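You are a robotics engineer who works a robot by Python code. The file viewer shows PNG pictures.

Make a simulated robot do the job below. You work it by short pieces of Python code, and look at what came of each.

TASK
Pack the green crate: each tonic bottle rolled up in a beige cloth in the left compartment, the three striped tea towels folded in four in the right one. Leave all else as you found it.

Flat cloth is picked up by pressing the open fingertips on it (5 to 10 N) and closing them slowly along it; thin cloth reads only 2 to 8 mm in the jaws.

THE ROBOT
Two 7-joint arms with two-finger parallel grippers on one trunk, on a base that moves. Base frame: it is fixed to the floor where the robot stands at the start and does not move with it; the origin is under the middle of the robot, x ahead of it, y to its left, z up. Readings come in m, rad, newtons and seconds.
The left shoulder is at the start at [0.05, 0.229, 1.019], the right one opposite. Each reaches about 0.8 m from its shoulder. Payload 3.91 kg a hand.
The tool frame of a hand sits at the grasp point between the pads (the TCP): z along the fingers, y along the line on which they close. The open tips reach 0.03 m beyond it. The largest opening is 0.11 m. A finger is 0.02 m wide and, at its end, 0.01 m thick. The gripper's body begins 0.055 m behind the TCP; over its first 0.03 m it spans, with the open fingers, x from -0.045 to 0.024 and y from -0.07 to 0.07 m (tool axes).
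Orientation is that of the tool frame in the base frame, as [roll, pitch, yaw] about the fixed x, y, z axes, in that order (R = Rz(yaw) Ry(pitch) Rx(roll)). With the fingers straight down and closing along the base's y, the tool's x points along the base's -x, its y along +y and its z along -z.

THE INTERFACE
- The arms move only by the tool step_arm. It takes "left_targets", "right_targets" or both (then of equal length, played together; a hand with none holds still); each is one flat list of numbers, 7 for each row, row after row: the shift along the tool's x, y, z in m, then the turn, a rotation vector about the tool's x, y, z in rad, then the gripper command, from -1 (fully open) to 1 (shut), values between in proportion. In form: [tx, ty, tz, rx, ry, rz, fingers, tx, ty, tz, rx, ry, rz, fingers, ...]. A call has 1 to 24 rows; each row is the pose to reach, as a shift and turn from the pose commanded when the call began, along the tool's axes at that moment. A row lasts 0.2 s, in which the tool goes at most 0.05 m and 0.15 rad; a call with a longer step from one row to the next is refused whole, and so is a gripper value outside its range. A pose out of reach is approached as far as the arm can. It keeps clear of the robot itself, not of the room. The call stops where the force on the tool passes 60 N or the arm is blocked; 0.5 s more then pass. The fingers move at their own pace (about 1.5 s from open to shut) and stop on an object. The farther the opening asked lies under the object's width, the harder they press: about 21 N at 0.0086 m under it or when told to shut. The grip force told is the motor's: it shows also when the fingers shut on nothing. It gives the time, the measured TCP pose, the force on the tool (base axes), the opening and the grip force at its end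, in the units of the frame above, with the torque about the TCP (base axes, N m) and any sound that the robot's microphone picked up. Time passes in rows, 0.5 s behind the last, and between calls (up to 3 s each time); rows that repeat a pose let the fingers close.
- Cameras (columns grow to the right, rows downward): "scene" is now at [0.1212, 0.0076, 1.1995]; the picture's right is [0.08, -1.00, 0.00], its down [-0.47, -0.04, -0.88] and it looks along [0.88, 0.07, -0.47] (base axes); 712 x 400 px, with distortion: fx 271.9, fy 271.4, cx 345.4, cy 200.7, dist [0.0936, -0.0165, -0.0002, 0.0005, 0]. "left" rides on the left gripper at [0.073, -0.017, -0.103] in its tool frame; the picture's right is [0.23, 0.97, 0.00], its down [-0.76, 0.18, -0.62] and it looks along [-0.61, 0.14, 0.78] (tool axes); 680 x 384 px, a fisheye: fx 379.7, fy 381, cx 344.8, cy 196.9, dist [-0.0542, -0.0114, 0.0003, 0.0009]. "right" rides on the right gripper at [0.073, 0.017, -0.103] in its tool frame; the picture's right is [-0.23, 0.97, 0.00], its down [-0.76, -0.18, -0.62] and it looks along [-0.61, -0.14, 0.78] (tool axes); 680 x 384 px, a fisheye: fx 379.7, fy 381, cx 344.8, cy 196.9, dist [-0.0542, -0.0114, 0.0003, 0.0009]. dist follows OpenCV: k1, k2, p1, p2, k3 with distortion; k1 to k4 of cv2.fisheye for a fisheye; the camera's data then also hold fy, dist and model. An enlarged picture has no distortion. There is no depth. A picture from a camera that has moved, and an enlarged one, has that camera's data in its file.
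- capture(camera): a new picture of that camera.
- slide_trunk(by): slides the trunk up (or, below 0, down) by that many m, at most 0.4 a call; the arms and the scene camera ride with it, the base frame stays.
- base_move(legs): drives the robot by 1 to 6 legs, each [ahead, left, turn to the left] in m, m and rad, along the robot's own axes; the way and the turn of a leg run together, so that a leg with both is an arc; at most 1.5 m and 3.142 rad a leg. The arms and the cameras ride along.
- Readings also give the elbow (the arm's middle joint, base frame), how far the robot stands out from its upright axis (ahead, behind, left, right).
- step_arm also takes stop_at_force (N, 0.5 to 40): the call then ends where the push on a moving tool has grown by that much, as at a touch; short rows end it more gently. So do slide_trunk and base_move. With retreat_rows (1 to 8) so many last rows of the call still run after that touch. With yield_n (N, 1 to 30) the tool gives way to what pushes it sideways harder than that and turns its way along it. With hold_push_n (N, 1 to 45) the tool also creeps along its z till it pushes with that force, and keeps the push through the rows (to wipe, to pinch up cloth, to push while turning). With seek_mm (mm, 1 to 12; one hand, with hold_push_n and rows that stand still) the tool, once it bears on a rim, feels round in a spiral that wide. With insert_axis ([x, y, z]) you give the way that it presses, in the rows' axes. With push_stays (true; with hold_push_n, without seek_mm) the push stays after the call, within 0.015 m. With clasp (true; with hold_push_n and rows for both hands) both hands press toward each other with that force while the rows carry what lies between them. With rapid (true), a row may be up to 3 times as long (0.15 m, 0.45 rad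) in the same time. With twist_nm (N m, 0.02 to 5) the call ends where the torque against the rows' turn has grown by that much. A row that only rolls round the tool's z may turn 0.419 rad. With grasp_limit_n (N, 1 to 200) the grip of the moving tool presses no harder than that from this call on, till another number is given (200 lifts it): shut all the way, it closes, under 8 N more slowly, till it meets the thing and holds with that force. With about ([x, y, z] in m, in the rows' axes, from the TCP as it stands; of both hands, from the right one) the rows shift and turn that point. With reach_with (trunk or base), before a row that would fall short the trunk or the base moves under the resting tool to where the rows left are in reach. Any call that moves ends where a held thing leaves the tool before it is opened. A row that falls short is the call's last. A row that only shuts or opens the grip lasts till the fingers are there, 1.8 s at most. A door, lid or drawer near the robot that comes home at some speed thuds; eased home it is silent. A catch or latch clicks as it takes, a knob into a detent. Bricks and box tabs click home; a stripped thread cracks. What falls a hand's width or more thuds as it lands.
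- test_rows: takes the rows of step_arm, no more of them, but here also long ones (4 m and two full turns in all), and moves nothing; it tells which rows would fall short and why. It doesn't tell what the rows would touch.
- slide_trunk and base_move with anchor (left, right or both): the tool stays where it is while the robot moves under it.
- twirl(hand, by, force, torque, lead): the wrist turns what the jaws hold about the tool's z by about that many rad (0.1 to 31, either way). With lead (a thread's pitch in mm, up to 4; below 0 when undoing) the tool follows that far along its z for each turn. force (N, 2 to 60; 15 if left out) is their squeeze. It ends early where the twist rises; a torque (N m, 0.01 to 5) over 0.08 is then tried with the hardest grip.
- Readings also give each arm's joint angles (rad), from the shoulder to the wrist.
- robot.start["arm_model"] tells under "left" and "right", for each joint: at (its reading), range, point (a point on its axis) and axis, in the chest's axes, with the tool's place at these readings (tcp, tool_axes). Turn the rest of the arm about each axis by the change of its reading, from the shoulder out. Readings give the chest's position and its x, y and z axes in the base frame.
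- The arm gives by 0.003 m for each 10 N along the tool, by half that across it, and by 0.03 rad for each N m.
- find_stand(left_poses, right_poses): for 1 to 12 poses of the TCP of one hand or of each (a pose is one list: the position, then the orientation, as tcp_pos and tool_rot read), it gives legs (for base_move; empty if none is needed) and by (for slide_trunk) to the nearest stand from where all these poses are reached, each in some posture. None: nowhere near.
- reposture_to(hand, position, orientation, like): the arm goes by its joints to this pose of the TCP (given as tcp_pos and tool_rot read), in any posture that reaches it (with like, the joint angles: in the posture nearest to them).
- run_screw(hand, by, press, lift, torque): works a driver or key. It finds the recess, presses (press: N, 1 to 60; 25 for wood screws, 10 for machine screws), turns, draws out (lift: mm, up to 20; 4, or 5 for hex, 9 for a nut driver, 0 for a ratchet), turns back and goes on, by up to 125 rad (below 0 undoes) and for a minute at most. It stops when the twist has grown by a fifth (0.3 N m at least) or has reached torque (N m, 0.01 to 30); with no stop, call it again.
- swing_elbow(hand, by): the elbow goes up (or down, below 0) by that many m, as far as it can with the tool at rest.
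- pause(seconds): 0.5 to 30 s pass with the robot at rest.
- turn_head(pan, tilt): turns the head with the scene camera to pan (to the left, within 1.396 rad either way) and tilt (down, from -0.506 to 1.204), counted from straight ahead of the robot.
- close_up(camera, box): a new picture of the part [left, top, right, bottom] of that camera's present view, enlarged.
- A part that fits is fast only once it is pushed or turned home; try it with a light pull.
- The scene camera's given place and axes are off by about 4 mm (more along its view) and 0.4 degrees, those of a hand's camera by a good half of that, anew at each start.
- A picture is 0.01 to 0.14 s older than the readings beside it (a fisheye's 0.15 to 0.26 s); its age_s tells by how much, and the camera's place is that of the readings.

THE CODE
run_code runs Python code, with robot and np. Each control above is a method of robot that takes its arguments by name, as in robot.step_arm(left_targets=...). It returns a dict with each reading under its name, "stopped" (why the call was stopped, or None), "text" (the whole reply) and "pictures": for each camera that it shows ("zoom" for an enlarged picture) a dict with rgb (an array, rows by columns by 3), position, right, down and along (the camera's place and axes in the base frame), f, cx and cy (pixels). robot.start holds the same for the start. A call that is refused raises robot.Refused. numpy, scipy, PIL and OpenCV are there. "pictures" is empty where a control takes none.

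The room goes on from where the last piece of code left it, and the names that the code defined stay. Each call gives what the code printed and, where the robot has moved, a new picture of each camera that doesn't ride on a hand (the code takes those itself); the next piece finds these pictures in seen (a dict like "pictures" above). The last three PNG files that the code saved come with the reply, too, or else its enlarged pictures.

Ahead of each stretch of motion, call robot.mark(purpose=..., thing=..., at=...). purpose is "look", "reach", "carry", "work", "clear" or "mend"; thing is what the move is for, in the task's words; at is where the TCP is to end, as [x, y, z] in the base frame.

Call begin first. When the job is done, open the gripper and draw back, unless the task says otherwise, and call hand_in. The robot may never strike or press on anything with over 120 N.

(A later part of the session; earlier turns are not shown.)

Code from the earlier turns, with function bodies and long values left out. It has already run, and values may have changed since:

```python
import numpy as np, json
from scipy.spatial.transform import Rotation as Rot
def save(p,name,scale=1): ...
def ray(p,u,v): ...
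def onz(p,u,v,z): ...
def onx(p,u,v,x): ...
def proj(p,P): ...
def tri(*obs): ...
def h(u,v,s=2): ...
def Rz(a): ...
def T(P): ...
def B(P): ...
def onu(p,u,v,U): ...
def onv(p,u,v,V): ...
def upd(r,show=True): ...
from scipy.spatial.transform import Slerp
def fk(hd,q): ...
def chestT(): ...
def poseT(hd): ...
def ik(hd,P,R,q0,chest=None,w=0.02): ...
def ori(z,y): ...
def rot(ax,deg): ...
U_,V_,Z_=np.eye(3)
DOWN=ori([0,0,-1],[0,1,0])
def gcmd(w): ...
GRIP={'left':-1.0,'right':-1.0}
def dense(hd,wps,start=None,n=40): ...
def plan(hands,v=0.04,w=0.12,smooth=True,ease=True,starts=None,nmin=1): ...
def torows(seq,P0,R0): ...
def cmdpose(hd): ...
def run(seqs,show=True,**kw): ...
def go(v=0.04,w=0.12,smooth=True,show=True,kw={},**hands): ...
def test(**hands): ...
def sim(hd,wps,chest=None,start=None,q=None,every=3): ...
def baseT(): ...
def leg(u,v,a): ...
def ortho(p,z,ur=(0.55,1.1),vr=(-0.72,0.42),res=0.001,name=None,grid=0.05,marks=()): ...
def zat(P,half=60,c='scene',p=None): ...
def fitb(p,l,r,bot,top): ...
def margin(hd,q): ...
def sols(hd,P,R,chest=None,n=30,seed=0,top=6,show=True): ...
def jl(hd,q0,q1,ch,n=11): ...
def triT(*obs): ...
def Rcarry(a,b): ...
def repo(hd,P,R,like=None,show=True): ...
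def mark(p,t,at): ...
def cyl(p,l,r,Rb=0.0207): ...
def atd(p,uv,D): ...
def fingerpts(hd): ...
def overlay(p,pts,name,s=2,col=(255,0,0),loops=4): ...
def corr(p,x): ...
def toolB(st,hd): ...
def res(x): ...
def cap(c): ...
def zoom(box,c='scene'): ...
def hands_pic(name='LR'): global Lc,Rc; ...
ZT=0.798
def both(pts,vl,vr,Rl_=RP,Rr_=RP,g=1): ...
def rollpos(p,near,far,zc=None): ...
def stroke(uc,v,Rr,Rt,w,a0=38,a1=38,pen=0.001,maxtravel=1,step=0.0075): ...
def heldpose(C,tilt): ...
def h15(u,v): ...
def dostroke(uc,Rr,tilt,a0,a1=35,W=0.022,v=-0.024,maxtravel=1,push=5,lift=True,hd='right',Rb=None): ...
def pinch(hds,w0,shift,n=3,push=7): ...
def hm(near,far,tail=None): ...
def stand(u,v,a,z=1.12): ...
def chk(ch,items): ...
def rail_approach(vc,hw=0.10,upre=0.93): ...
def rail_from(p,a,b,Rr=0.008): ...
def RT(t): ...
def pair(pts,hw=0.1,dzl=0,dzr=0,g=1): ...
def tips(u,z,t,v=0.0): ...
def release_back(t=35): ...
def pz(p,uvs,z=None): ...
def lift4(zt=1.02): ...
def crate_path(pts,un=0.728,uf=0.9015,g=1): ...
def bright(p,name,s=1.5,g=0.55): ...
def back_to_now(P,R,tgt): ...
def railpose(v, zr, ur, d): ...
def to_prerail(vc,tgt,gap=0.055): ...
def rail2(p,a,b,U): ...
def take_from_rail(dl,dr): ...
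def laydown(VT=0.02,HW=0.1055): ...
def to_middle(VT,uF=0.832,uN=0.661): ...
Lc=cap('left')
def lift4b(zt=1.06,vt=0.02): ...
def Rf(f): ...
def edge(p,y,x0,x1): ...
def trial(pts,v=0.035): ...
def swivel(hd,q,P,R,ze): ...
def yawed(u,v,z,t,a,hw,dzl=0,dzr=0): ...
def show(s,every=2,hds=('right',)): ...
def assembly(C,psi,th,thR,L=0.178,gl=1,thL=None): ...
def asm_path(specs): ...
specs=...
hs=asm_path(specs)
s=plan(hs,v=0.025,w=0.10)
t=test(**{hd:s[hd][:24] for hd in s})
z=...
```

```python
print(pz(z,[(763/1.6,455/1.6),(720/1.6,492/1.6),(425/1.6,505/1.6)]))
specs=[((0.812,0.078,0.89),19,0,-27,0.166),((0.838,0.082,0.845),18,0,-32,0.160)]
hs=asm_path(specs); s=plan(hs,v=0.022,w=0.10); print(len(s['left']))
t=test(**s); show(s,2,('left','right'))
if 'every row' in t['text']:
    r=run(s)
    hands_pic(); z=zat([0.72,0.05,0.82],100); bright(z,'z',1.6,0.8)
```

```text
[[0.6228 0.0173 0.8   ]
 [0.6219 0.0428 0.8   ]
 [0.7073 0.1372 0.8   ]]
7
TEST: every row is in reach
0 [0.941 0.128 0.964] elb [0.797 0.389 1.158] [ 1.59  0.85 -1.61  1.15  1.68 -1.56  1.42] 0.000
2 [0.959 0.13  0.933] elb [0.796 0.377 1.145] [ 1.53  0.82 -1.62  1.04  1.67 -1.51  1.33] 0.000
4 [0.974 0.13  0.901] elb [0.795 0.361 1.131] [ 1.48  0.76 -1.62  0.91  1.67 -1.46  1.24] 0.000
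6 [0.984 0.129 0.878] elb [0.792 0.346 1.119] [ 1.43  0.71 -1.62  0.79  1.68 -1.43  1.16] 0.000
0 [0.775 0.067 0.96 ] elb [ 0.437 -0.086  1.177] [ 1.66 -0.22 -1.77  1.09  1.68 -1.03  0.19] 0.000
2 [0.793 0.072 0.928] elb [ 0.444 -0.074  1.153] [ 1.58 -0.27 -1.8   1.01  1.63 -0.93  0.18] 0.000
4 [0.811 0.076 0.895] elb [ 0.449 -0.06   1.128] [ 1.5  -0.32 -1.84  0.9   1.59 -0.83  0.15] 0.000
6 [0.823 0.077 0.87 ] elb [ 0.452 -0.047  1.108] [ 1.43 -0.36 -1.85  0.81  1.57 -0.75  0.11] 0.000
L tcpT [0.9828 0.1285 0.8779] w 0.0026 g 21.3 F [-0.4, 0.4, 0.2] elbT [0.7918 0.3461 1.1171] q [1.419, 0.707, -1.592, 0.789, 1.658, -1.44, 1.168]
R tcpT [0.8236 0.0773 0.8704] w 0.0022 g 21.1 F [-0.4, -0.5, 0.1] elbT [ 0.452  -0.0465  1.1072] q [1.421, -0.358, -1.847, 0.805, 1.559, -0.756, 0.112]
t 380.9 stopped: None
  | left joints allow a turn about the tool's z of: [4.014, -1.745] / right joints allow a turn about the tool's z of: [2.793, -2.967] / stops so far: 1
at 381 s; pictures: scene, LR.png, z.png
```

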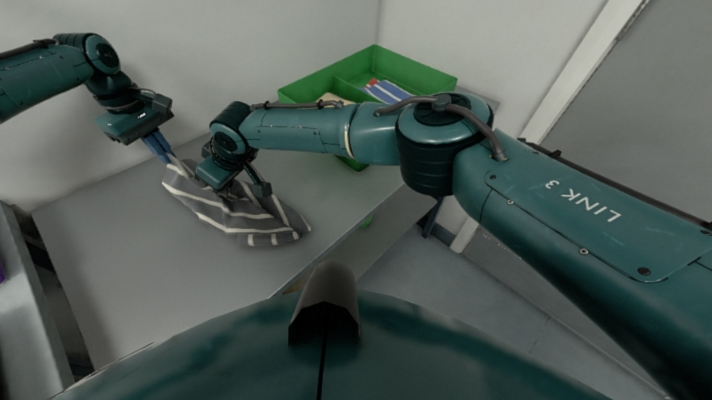

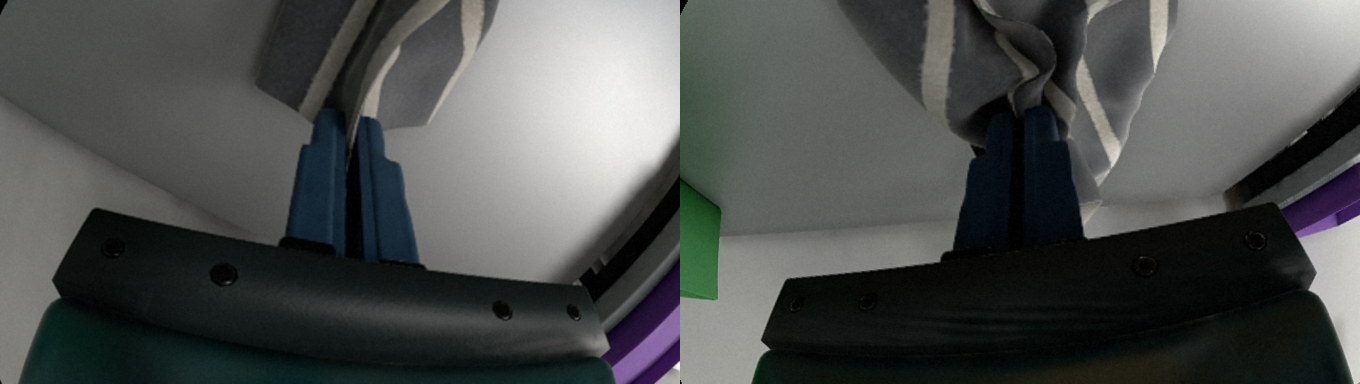

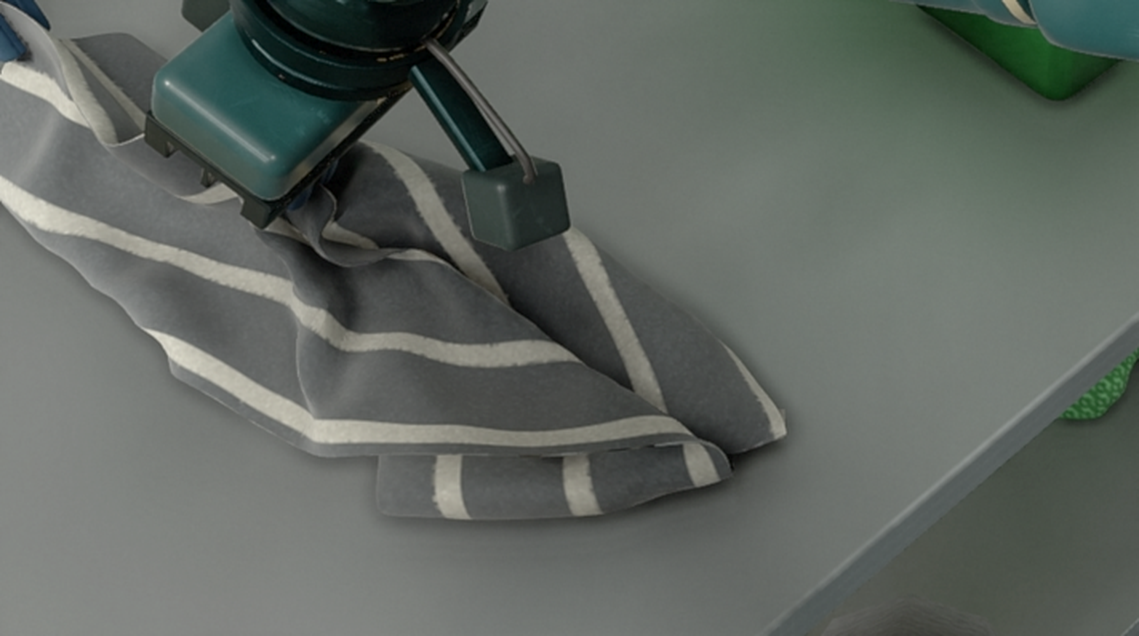

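```python
print(pz(z,[(787/1.6,435/1.6),(733/1.6,475/1.6),(600/1.6,515/1.6),(378/1.6,510/1.6),(690/1.6,445/1.6)],ZT+0.004))
RBL=rot(Z_,-42)@DOWN; RBR=rot(Z_,-35)@DOWN; g=gcmd(0.032)
PL_,RL_=poseT('left'); PR_,RR_=poseT('right')
rel={'left':[(PL_,RL_,gcmd(0.016)),(PL_+[0,0,0.002],RL_,g),(PL_+[-0.002,0,0.015],RL_,g)],'right':[(PR_,RR_,gcmd(0.016)),(PR_+[-0.001,0,0.002],RR_,g),(PR_+[-0.008,0,0.015],RR_,g)]}
GRIP['left']=GRIP['right']=g
nx=dict(left=[([0.955,0.14,0.945],rot(Z_,10)@DOWN,g),([0.82,0.14,0.955],rot(Z_,-15)@DOWN,g),([0.69,0.09,0.925],rot(Z_,-36)@DOWN,g),([0.645,0.065,0.875],RBL,g)],
        right=[([0.775,0.05,0.945],rot(Z_,10)@rot(V_,-25)@DOWN,g),([0.69,-0.07,0.96],rot(Z_,-10)@rot(V_,-12)@DOWN,g),([0.645,-0.15,0.94],rot(Z_,-28)@DOWN,g),([0.635,-0.165,0.925],RBR,g)])
s2=plan(nx,starts={hd:rel[hd][-1][:2] for hd in rel}); s={hd:rel[hd]+s2[hd] for hd in rel}; print(len(s['left']))
t=test(**s); show(s,4,('left','right'))
if 'every row' in t['text']:
    mark('mend','grey striped tea towel',[0.64,0.06,0.835])
    r=run(s)
    hands_pic(); save(Lc,'L',2); z=zat([0.72,0.05,0.82],100); bright(z,'z',1.6,0.8)
```

```text
[[0.6299 0.0157 0.802 ]
 [0.6308 0.0408 0.802 ]
 [0.6518 0.0849 0.802 ]
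 [0.7098 0.14   0.802 ]
 [0.652  0.0439 0.802 ]]
16
TEST: every row is in reach
0 [0.983 0.129 0.878] elb [0.792 0.346 1.117] [ 1.42  0.71 -1.59  0.79  1.66 -1.44  1.17] 0.000
4 [0.966 0.138 0.936] elb [0.796 0.384 1.145] [ 1.53  0.84 -1.6   1.07  1.6  -1.51  1.23] 0.000
8 [0.845 0.14  0.955] elb [0.792 0.436 1.154] [ 1.57  1.01 -1.6   1.69  1.57 -1.54  1.28] 0.000
12 [0.706 0.098 0.932] elb [0.796 0.384 1.145] [ 1.53  0.84 -1.63  2.    1.51 -1.5   1.37] 0.000
0 [0.824 0.077 0.87 ] elb [ 0.452 -0.046  1.107] [ 1.42 -0.36 -1.85  0.8   1.56 -0.76  0.11] 0.000
4 [0.788 0.061 0.934] elb [ 0.438 -0.086  1.164] [ 1.62 -0.23 -1.83  1.09  1.57 -0.9   0.37] 0.000
8 [ 0.702 -0.051  0.96 ] elb [ 0.382 -0.155  1.206] [ 1.75  0.06 -1.86  1.34  1.68 -1.13  0.61] 0.000
12 [ 0.649 -0.143  0.944] elb [ 0.353 -0.183  1.197] [ 1.73  0.19 -1.91  1.23  1.81 -1.31  0.66] 0.000
L tcpT [0.6453 0.0661 0.8745] w 0.0317 g 0.0 F [-0.3, 0.1, -0.1] elbT [0.789  0.3242 1.1209] q [1.454, 0.639, -1.737, 1.979, 1.389, -1.393, 1.41]
R tcpT [ 0.6342 -0.165   0.9236] w 0.0321 g 0.0 F [-0.3, -0.1, 0.1] elbT [ 0.3447 -0.1903  1.1899] q [1.709, 0.225, -1.95, 1.218, 1.829, -1.297, 0.761]
t 384.9 stopped: None
  | left joints allow a turn about the tool's z of: [4.363, -1.571] / right joints allow a turn about the tool's z of: [2.269, -3.665] / stops so far: 1
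at 385 s; pictures: scene, LR.png, L.png, z.png
```

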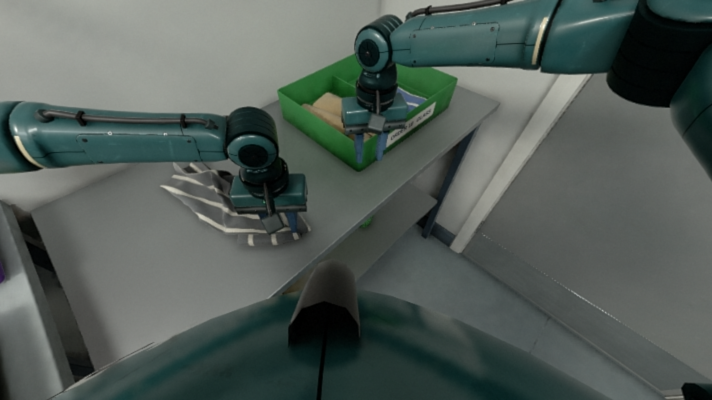

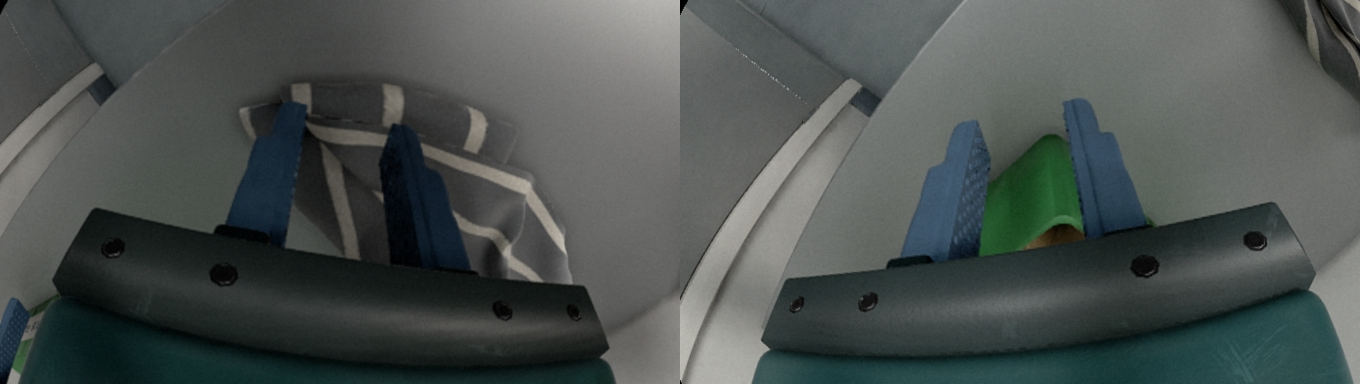

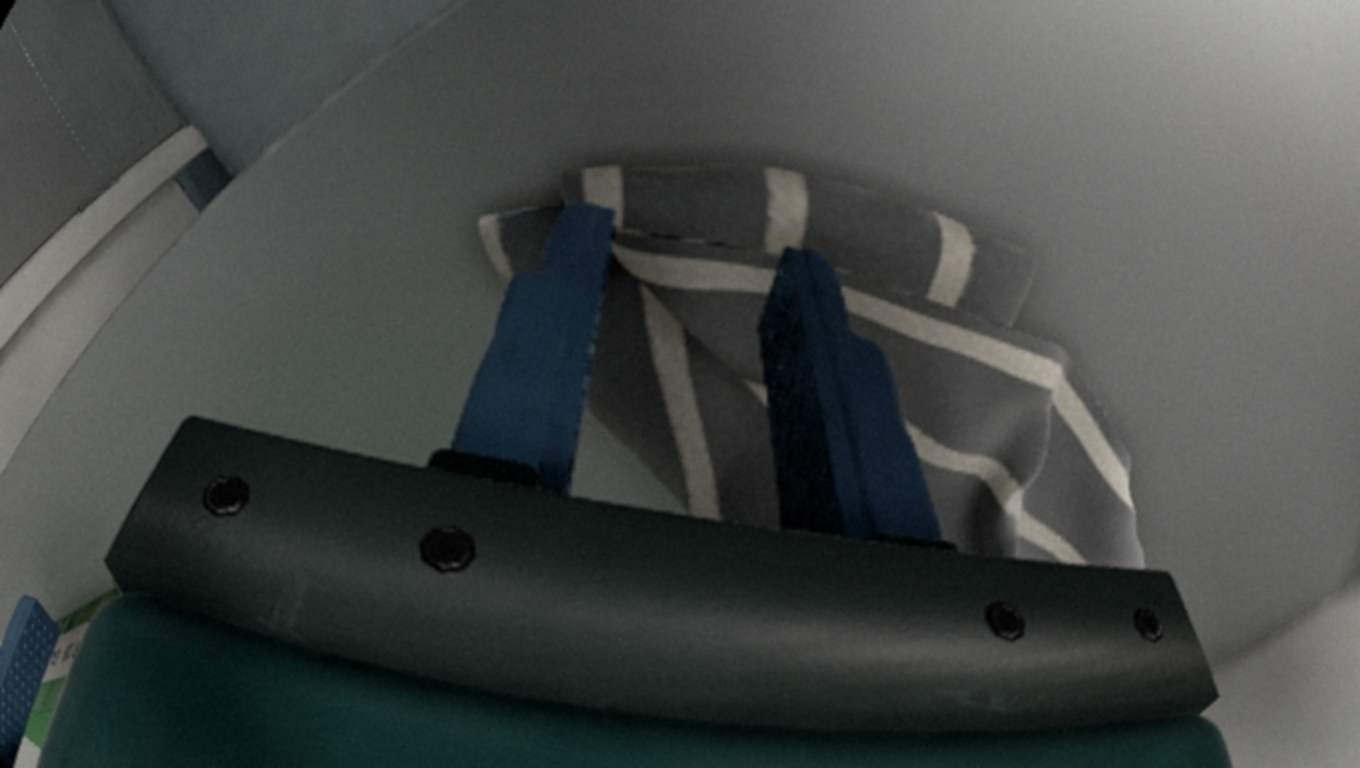

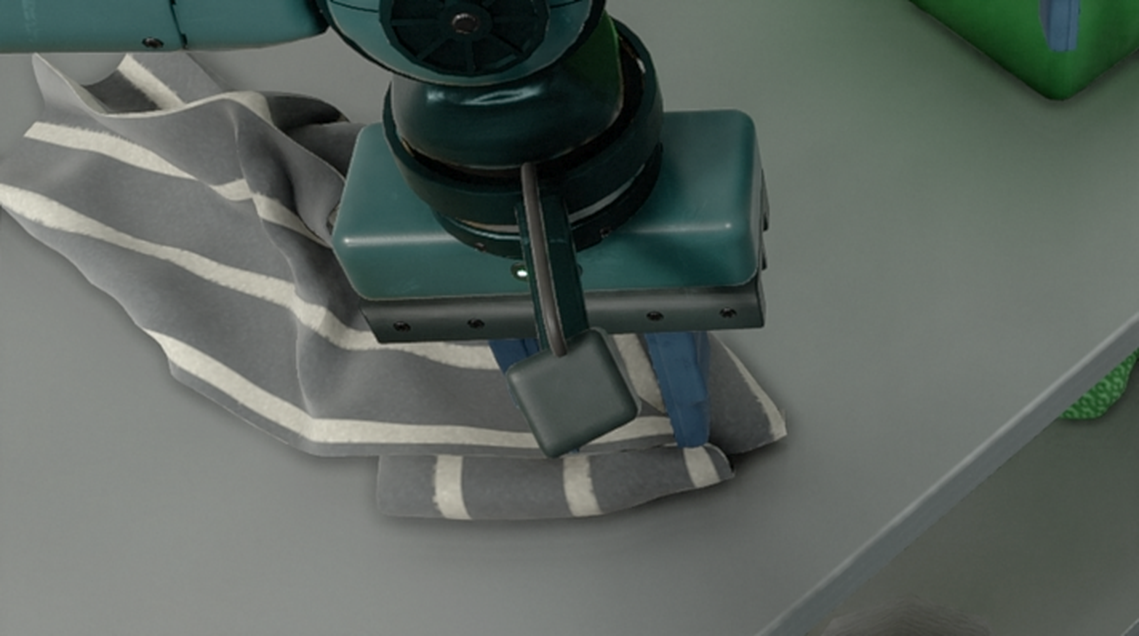

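```python
zl=zoom([220,50,380,150],'left'); bright(zl,'zl',1.5,0.6)
zl2=zoom([400,60,560,190],'left'); bright(zl2,'zl2',1.3,0.6)
z=zat([0.65,0.07,0.80],42); bright(z,'z',1.6,0.7)
```

```text
at 385 s; pictures: zl.png, zl2.png, z.png
```

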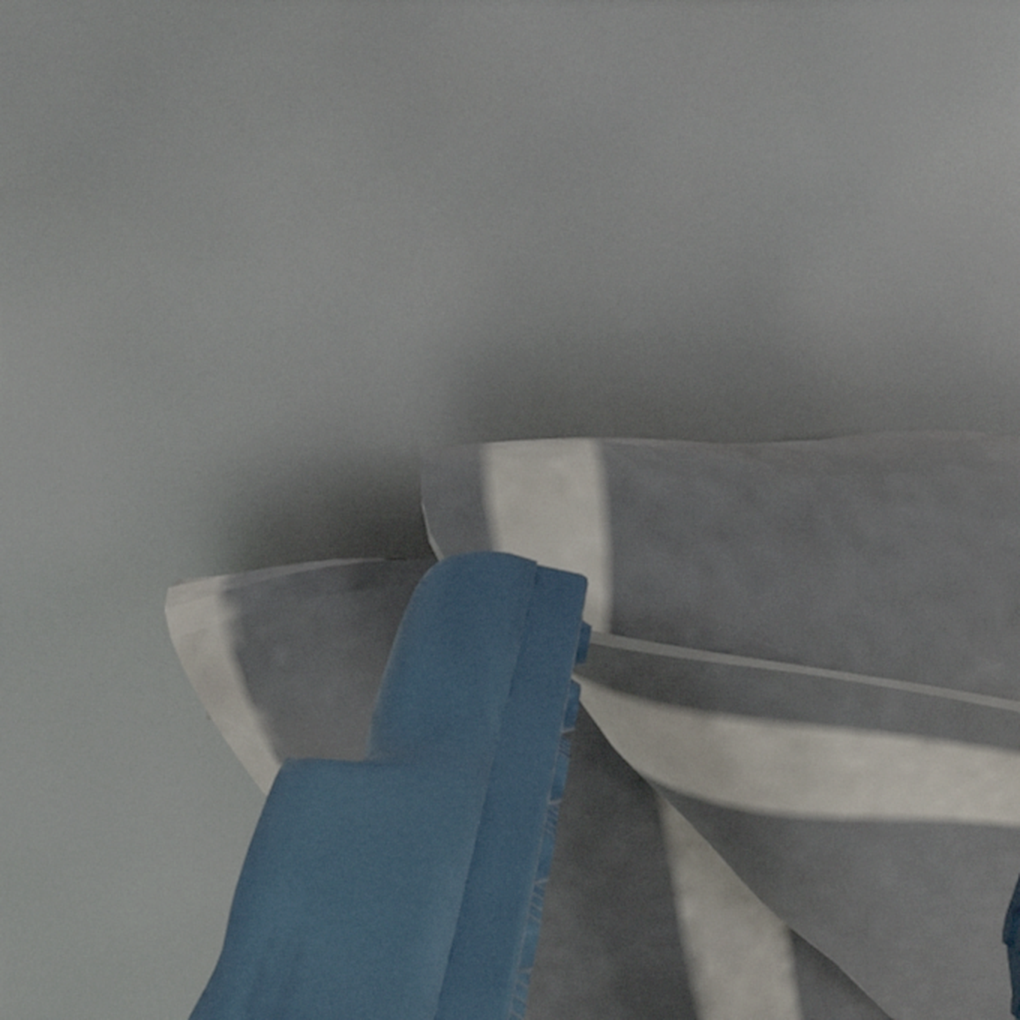

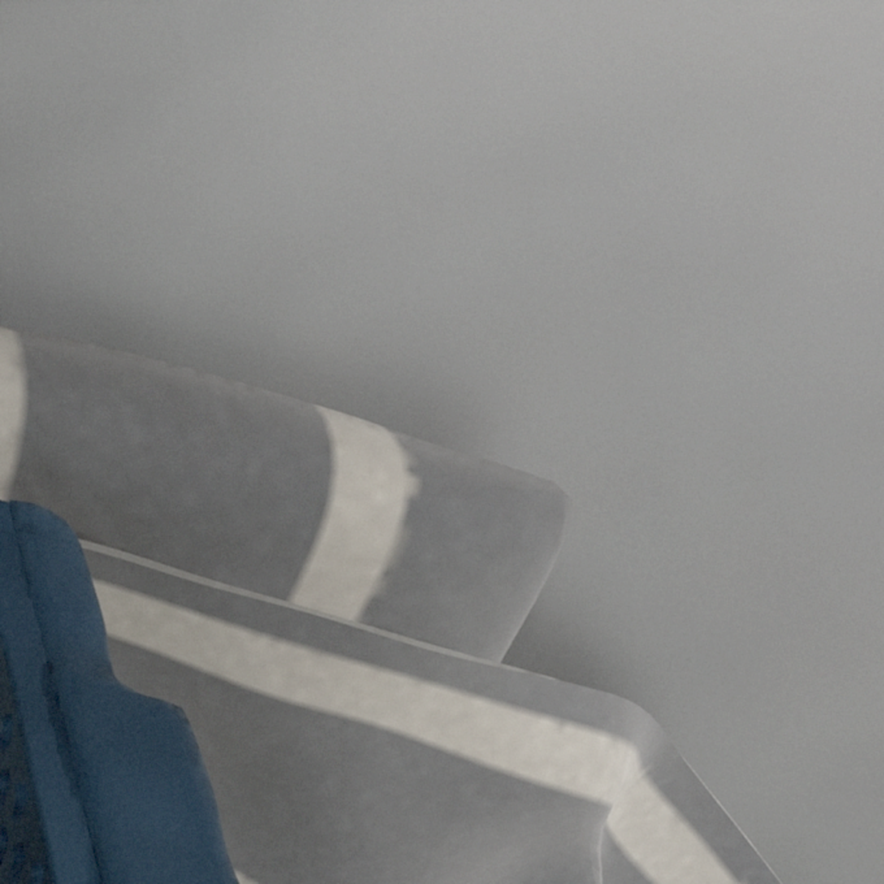

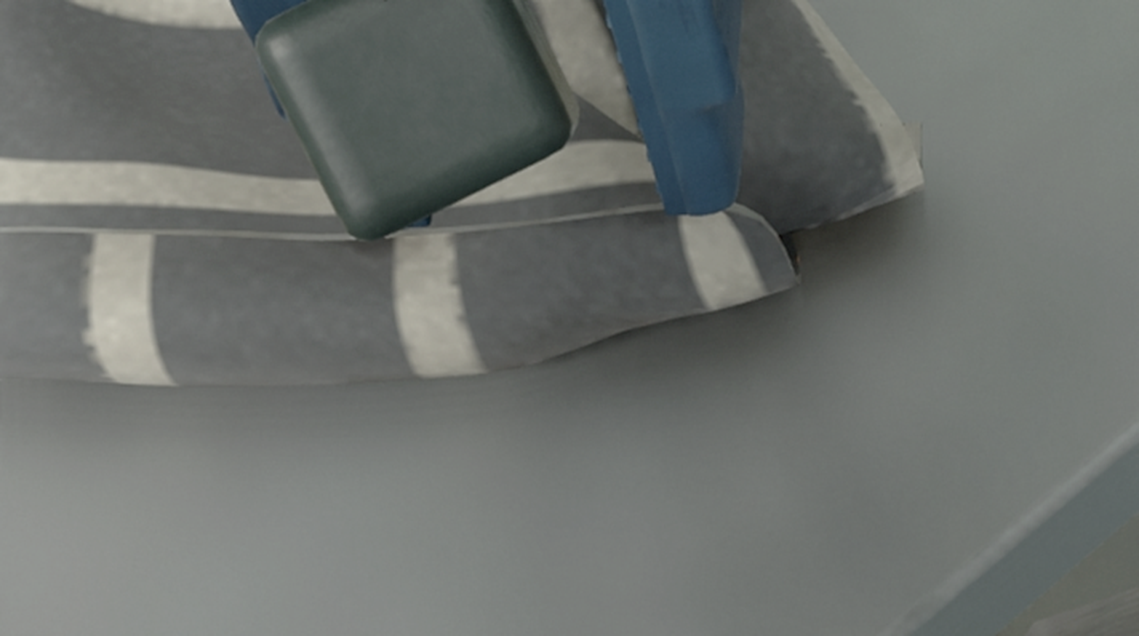

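```python
f=lambda L,s:[(x/s,y/s) for x,y in L]
print('corner',triT((zl,428/1.5,450/1.5),(z,799/1.6,284/1.6)))
print('stripe2 front',triT((Lc,786/2,168/2),(z,450/1.6,376/1.6)))
print('stripe2 back',triT((Lc,783/2,250/2),(z,425/1.6,236/1.6)))
print('BR',triT((zl,168/1.5,590/1.5),(z,923/1.6,183/1.6)))
print(pz(zl,f([(430,447),(545,441),(1020,432),(595,635),(1020,705)],1.5),ZT+0.009))
```

```text
corner (array([0.6243, 0.0446, 0.812 ]), [0.0005, 0.0005])
stripe2 front (array([0.6474, 0.0906, 0.8143]), [0.0001, 0.0001])
stripe2 back (array([0.6532, 0.0842, 0.8396]), [0.0003, 0.0003])
BR (array([0.6233, 0.0205, 0.8141]), [0.0006, 0.0006])
[[0.6253 0.0436 0.807 ]
 [0.6293 0.0519 0.807 ]
 [0.6469 0.0852 0.807 ]
 [0.6454 0.0464 0.807 ]
 [0.6686 0.0748 0.807 ]]
at 385 s; pictures: none, as the robot has not moved
```

```python
RBL=rot(Z_,-28)@DOWN; Pt=np.array([0.6425,0.0675,0.838]); g=gcmd(0.032)
P,R=poseT('left'); sl=Slerp([0,1],Rot.from_matrix([R,RBL]))
r=run({'left':[(P+(Pt-P)*0.3,sl(0.4).as_matrix(),g),(P+(Pt-P)*0.65,sl(0.85).as_matrix(),g),(P+(Pt-P)*0.9,RBL,g)]+[(Pt,RBL,g)]*5},hold_push_n=8)
hands_pic(); zl=zoom([220,20,460,200],'left'); bright(zl,'zl',1.3,0.6)
```

```text
L tcpT [0.6424 0.0676 0.8319] w 0.0317 g 0.0 F [0.1, 0.2, 7.3] elbT [0.785  0.3239 1.0939] q [1.354, 0.627, -1.761, 1.944, 1.276, -1.34, 1.658]
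R tcpT [ 0.6346 -0.1651  0.9244] w 0.0321 g 0.0 F [-0.2, -0.3, 0.2] elbT [ 0.3447 -0.1903  1.1899] q [1.71, 0.225, -1.948, 1.216, 1.831, -1.297, 0.759]
t 386.7 stopped: None
  | left joints allow a turn about the tool's z of: [4.712, -1.396] / stops so far: 1
at 387 s; pictures: scene, LR.png, zl.png
```

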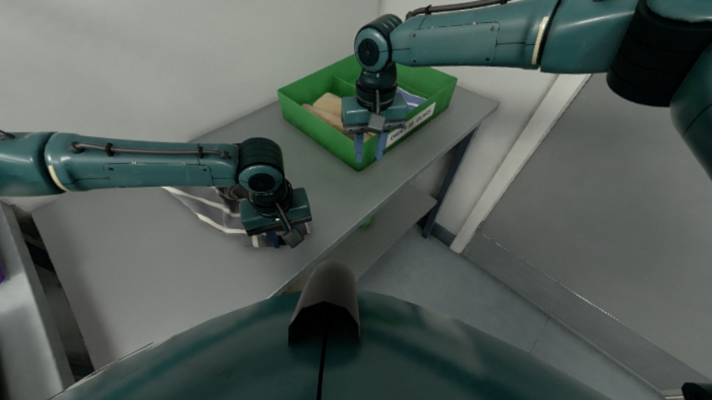

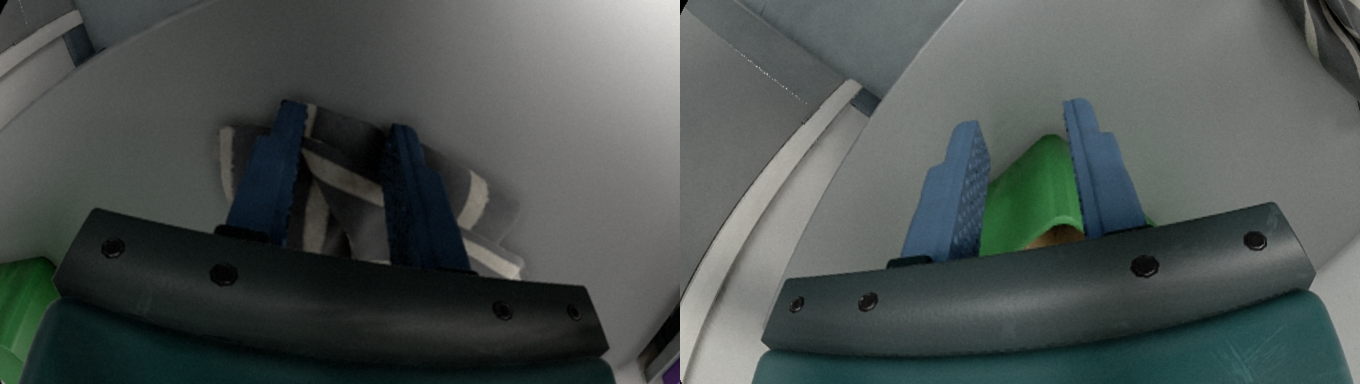

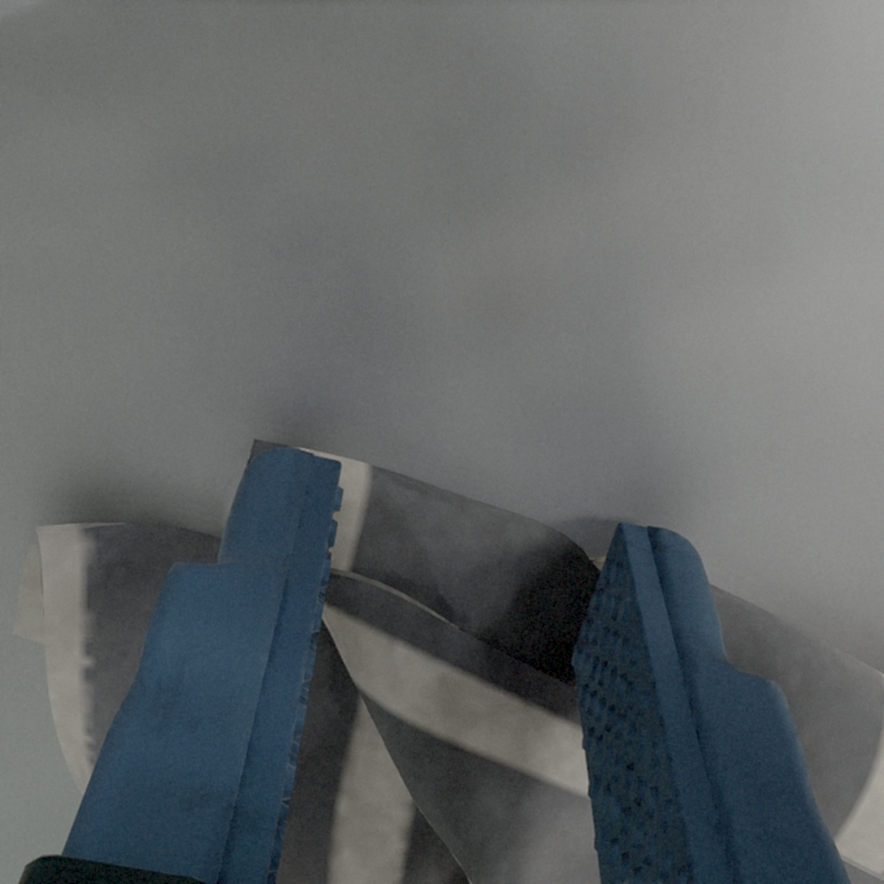

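```python
r=pinch(['left'],0.032,dict(left=0*U_),n=4,push=8)
P,R=poseT('left')
r=run({'left':[(P+np.array([0.2*d,0.45*d,d]),RBL,1) for d in(0.002,0.005,0.012,0.025,0.042,0.058,0.066)]})
hands_pic(); z=zat([0.66,0.07,0.82],70); bright(z,'z',1.6,0.7)
```

```text
L tcpT [0.6418 0.0671 0.8318] w 0.0068 g 10.0 F [-0.8, 0.7, 7.5] elbT [0.7837 0.3218 1.094 ] q [1.351, 0.618, -1.758, 1.937, 1.279, -1.349, 1.663]
R tcpT [ 0.6345 -0.165   0.9246] w 0.0321 g 0.1 F [-0.4, -0.3, 0.1] elbT [ 0.3447 -0.1903  1.1899] q [1.71, 0.225, -1.948, 1.216, 1.831, -1.297, 0.759]
t 393.7 stopped: None
  | left joints allow a turn about the tool's z of: [4.712, -1.396] / stops so far: 1
L tcpT [0.6558 0.0974 0.8945] w 0.0048 g 5.2 F [-0.3, 0.0, -0.4] elbT [0.794  0.3608 1.1239] q [1.452, 0.759, -1.677, 2.084, 1.403, -1.452, 1.627]
R tcpT [ 0.6349 -0.1653  0.9243] w 0.0321 g 0.0 F [-0.1, -0.4, 0.1] elbT [ 0.3447 -0.1903  1.1899] q [1.71, 0.225, -1.948, 1.216, 1.831, -1.299, 0.759]
t 395.6 stopped: None
  | left joints allow a turn about the tool's z of: [4.538, -1.396] / stops so far: 1
at 396 s; pictures: scene, LR.png, z.png
```

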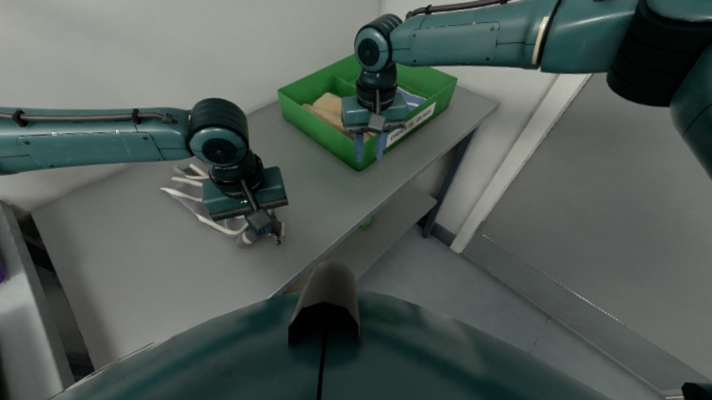

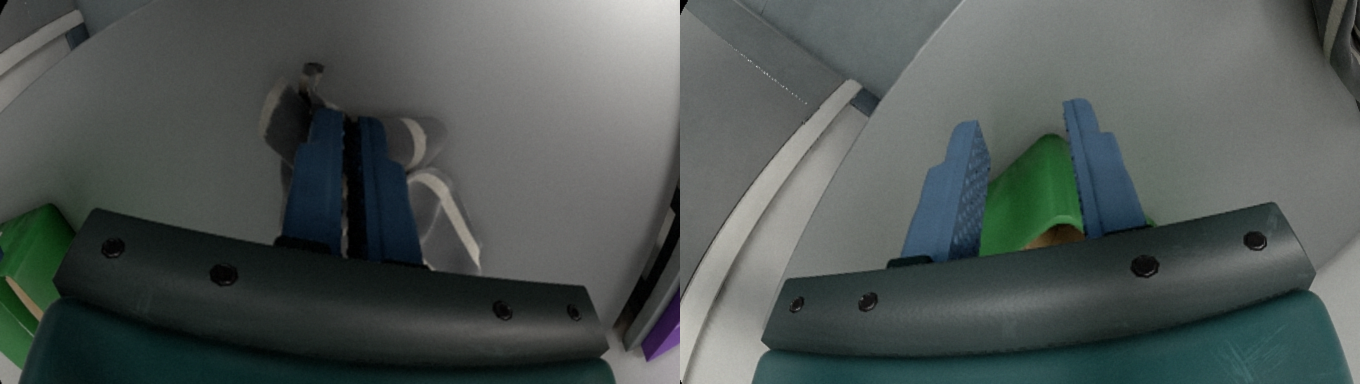

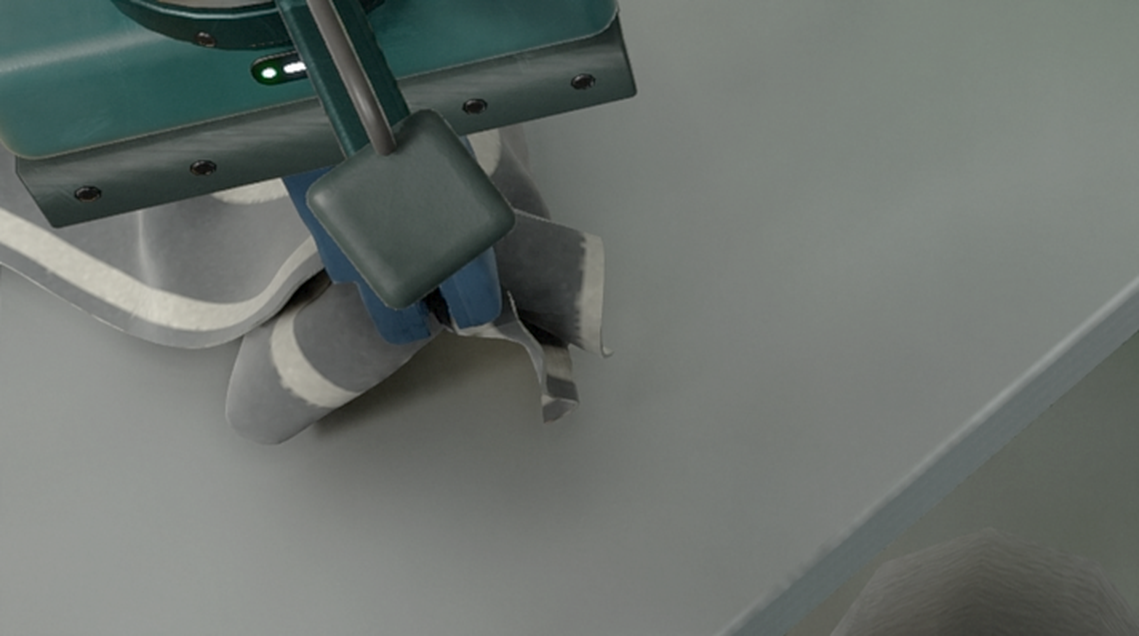

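```python
z=zat([0.65,0.075,0.85],30); bright(z,'z',1.6,0.7)
zl=zoom([230,40,400,200],'left'); bright(zl,'zl',1.4,0.55)
zr_=zoom([580,0,680,110],'right'); bright(zr_,'zr',1.0,0.6)
```

```text
at 396 s; pictures: z.png, zl.png, zr.png
```

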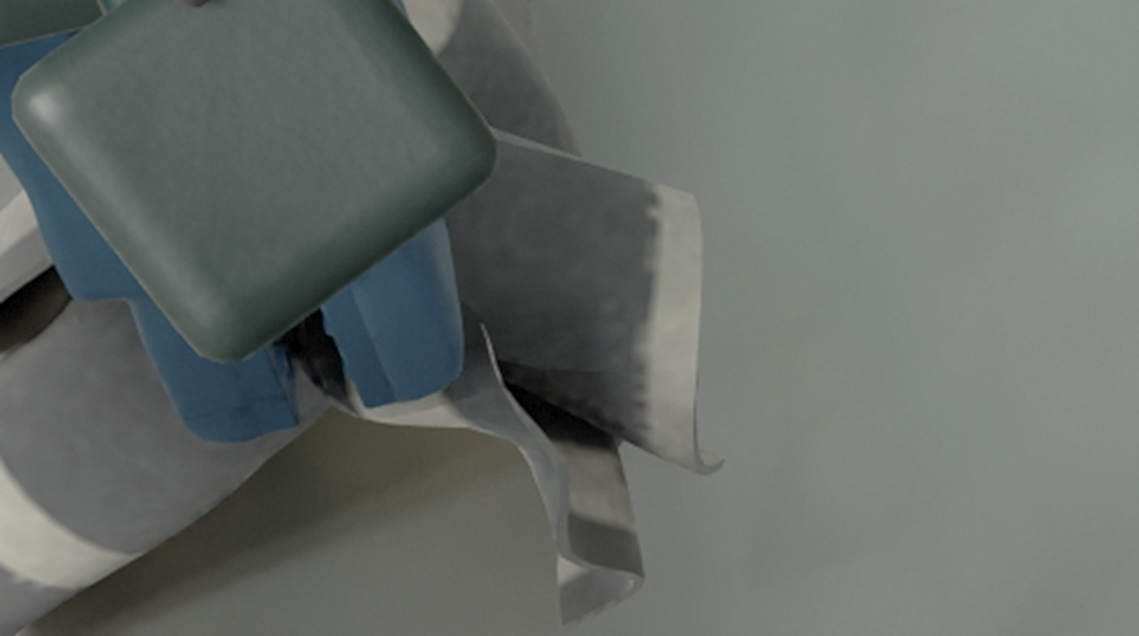

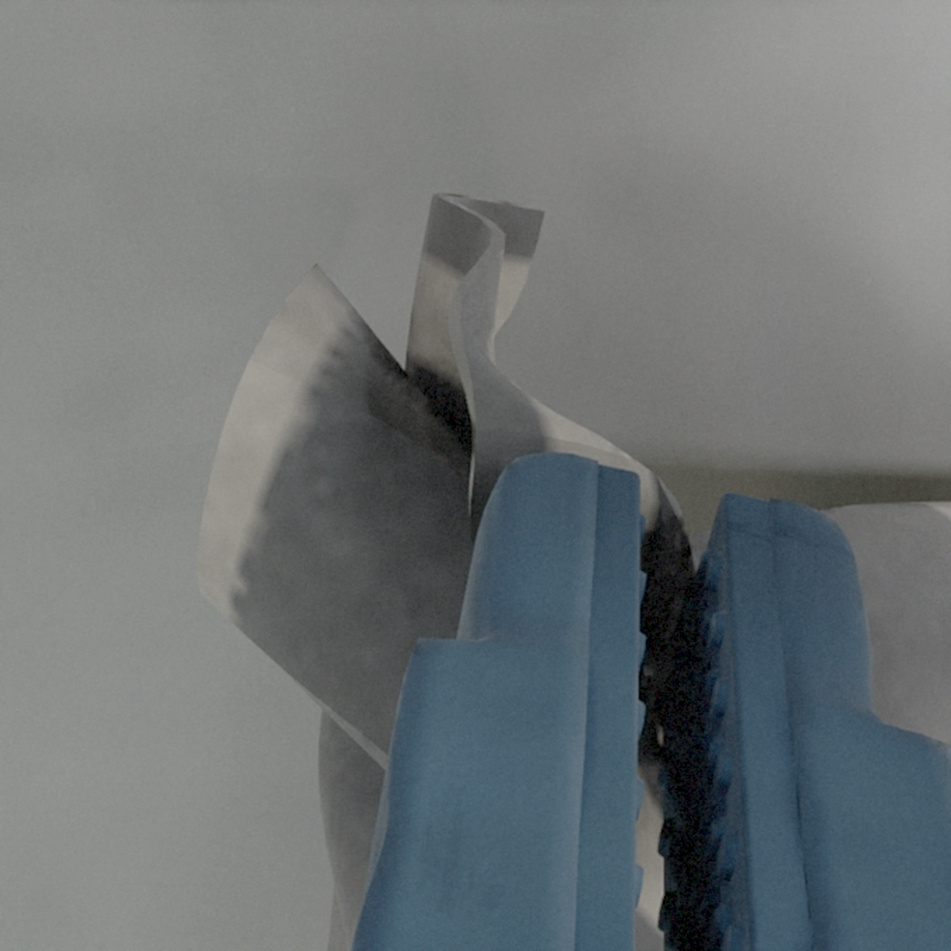

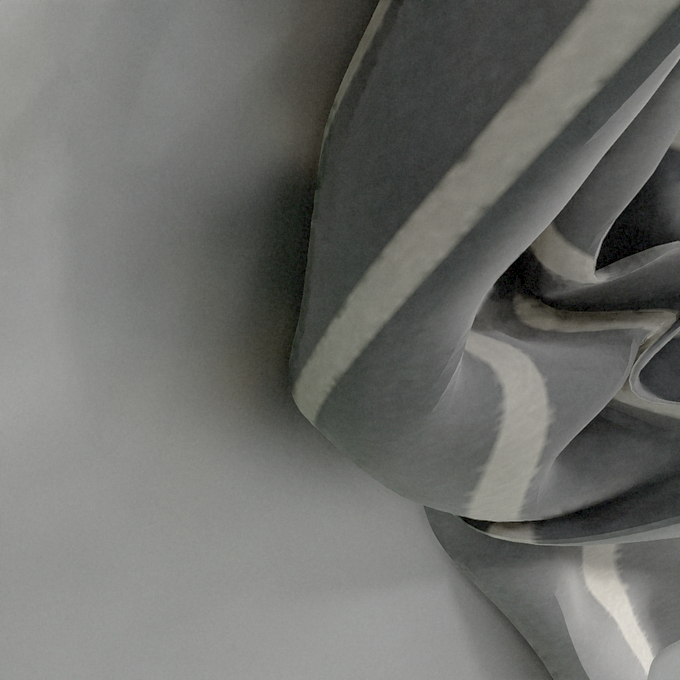

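```python
print('BR tip',triT((zl,317/1.4,265/1.4),(z,720/1.6,465/1.6)))
print('BR kink',triT((zl,203/1.4,592/1.4),(z,697/1.6,193/1.6)))
print('BL tip',triT((zl,545/1.4,212/1.4),(z,563/1.6,625/1.6)))
print('BL fold',triT((zl,437/1.4,195/1.4),(z,643/1.6,578/1.6)))
print(T(zl['position']),T(z['position']),poseT('left')[0])
```

```text
BR tip (array([0.6339, 0.0733, 0.8373]), [0.0019, 0.0019])
BR kink (array([0.6562, 0.0561, 0.8463]), [0.0012, 0.0012])
BL tip (array([0.6383, 0.0923, 0.8245]), [0.0007, 0.0007])
BL fold (array([0.6322, 0.0849, 0.8323]), [0.0009, 0.0009])
[0.5848 0.1172 0.9958] [0.363  0.1795 1.2945] [0.6558 0.0974 0.8945]
at 396 s; pictures: none, as the robot has not moved
```

```python
RL2=rot(Z_,-15)@DOWN
hh=dict(left=[([0.675,0.14,0.97],rot(Z_,-22)@DOWN,1),([0.70,0.185,1.05],RL2,1)])
t=test(**hh)
mark('mend','grey striped tea towel',[0.70,0.185,1.05])
r=go(v=0.04,**hh)
hands_pic(); z=zat([0.70,0.16,0.92],120); bright(z,'z',1.6,0.7)
```

```text
TEST: every row is in reach
L tcpT [0.7007 0.1859 1.0498] w 0.0046 g 5.2 F [-0.3, 0.1, -0.6] elbT [0.7842 0.4691 1.184 ] q [1.744, 1.11, -1.449, 2.225, 1.806, -1.74, 1.658]
R tcpT [ 0.6349 -0.1653  0.9243] w 0.0321 g 0.1 F [-0.3, -0.4, 0.0] elbT [ 0.3447 -0.1903  1.1899] q [1.709, 0.225, -1.948, 1.216, 1.829, -1.297, 0.759]
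t 397.4 stopped: None
  | left joints allow a turn about the tool's z of: [4.712, -1.396] / stops so far: 1
at 398 s; pictures: scene, LR.png, z.png
```

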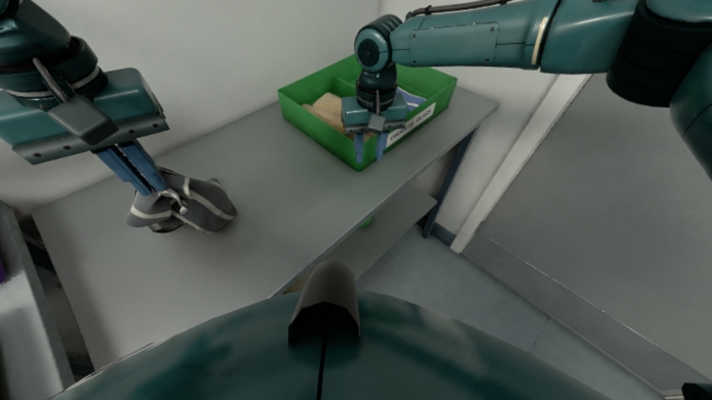

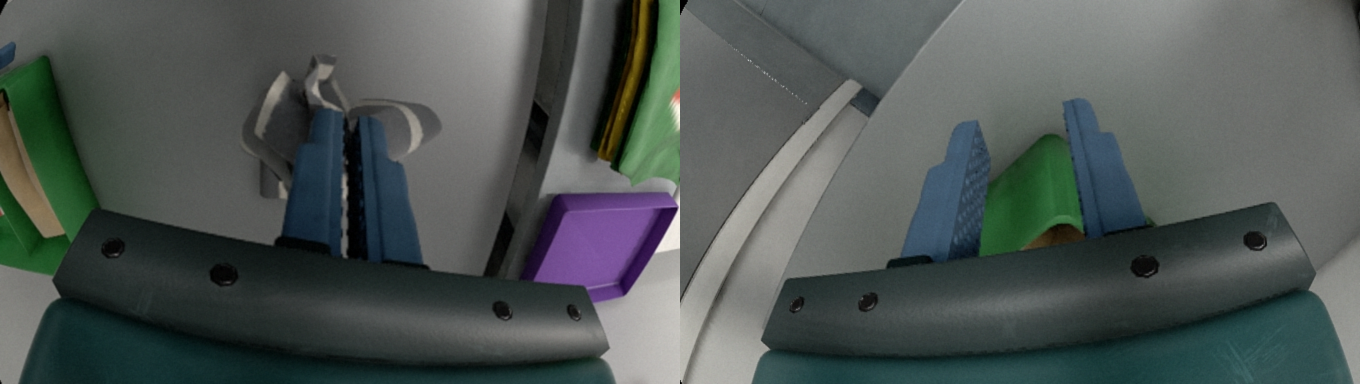

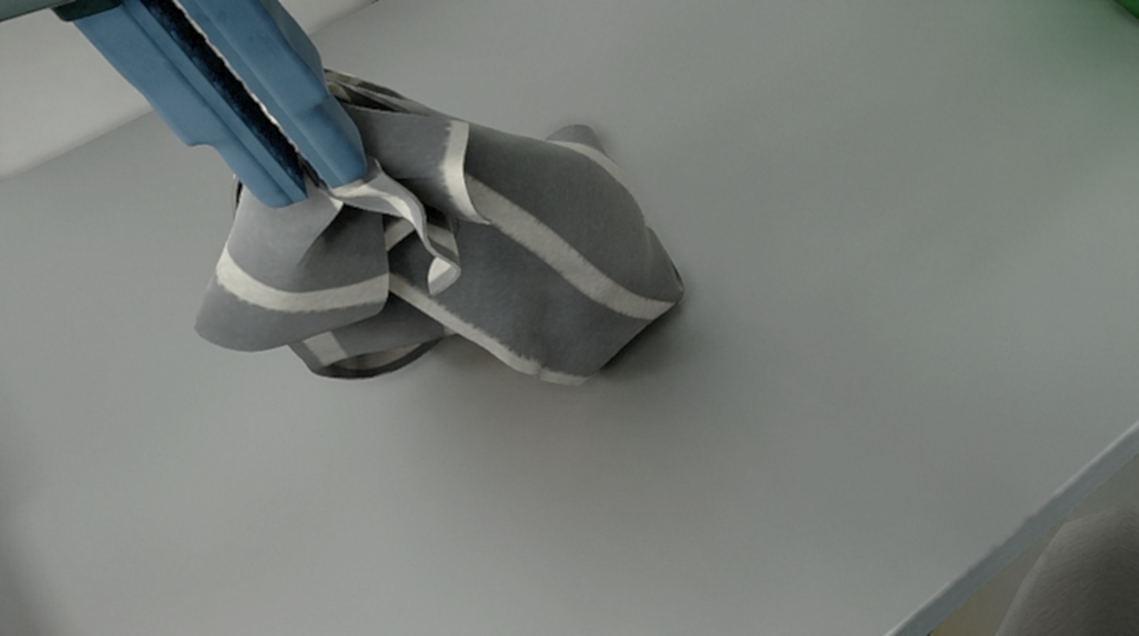

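```python
z=zat([0.70,0.155,1.0],40); bright(z,'z',1.6,0.7)
zl=zoom([220,40,400,210],'left'); bright(zl,'zl',1.4,0.55)
```

```text
at 398 s; pictures: z.png, zl.png
```

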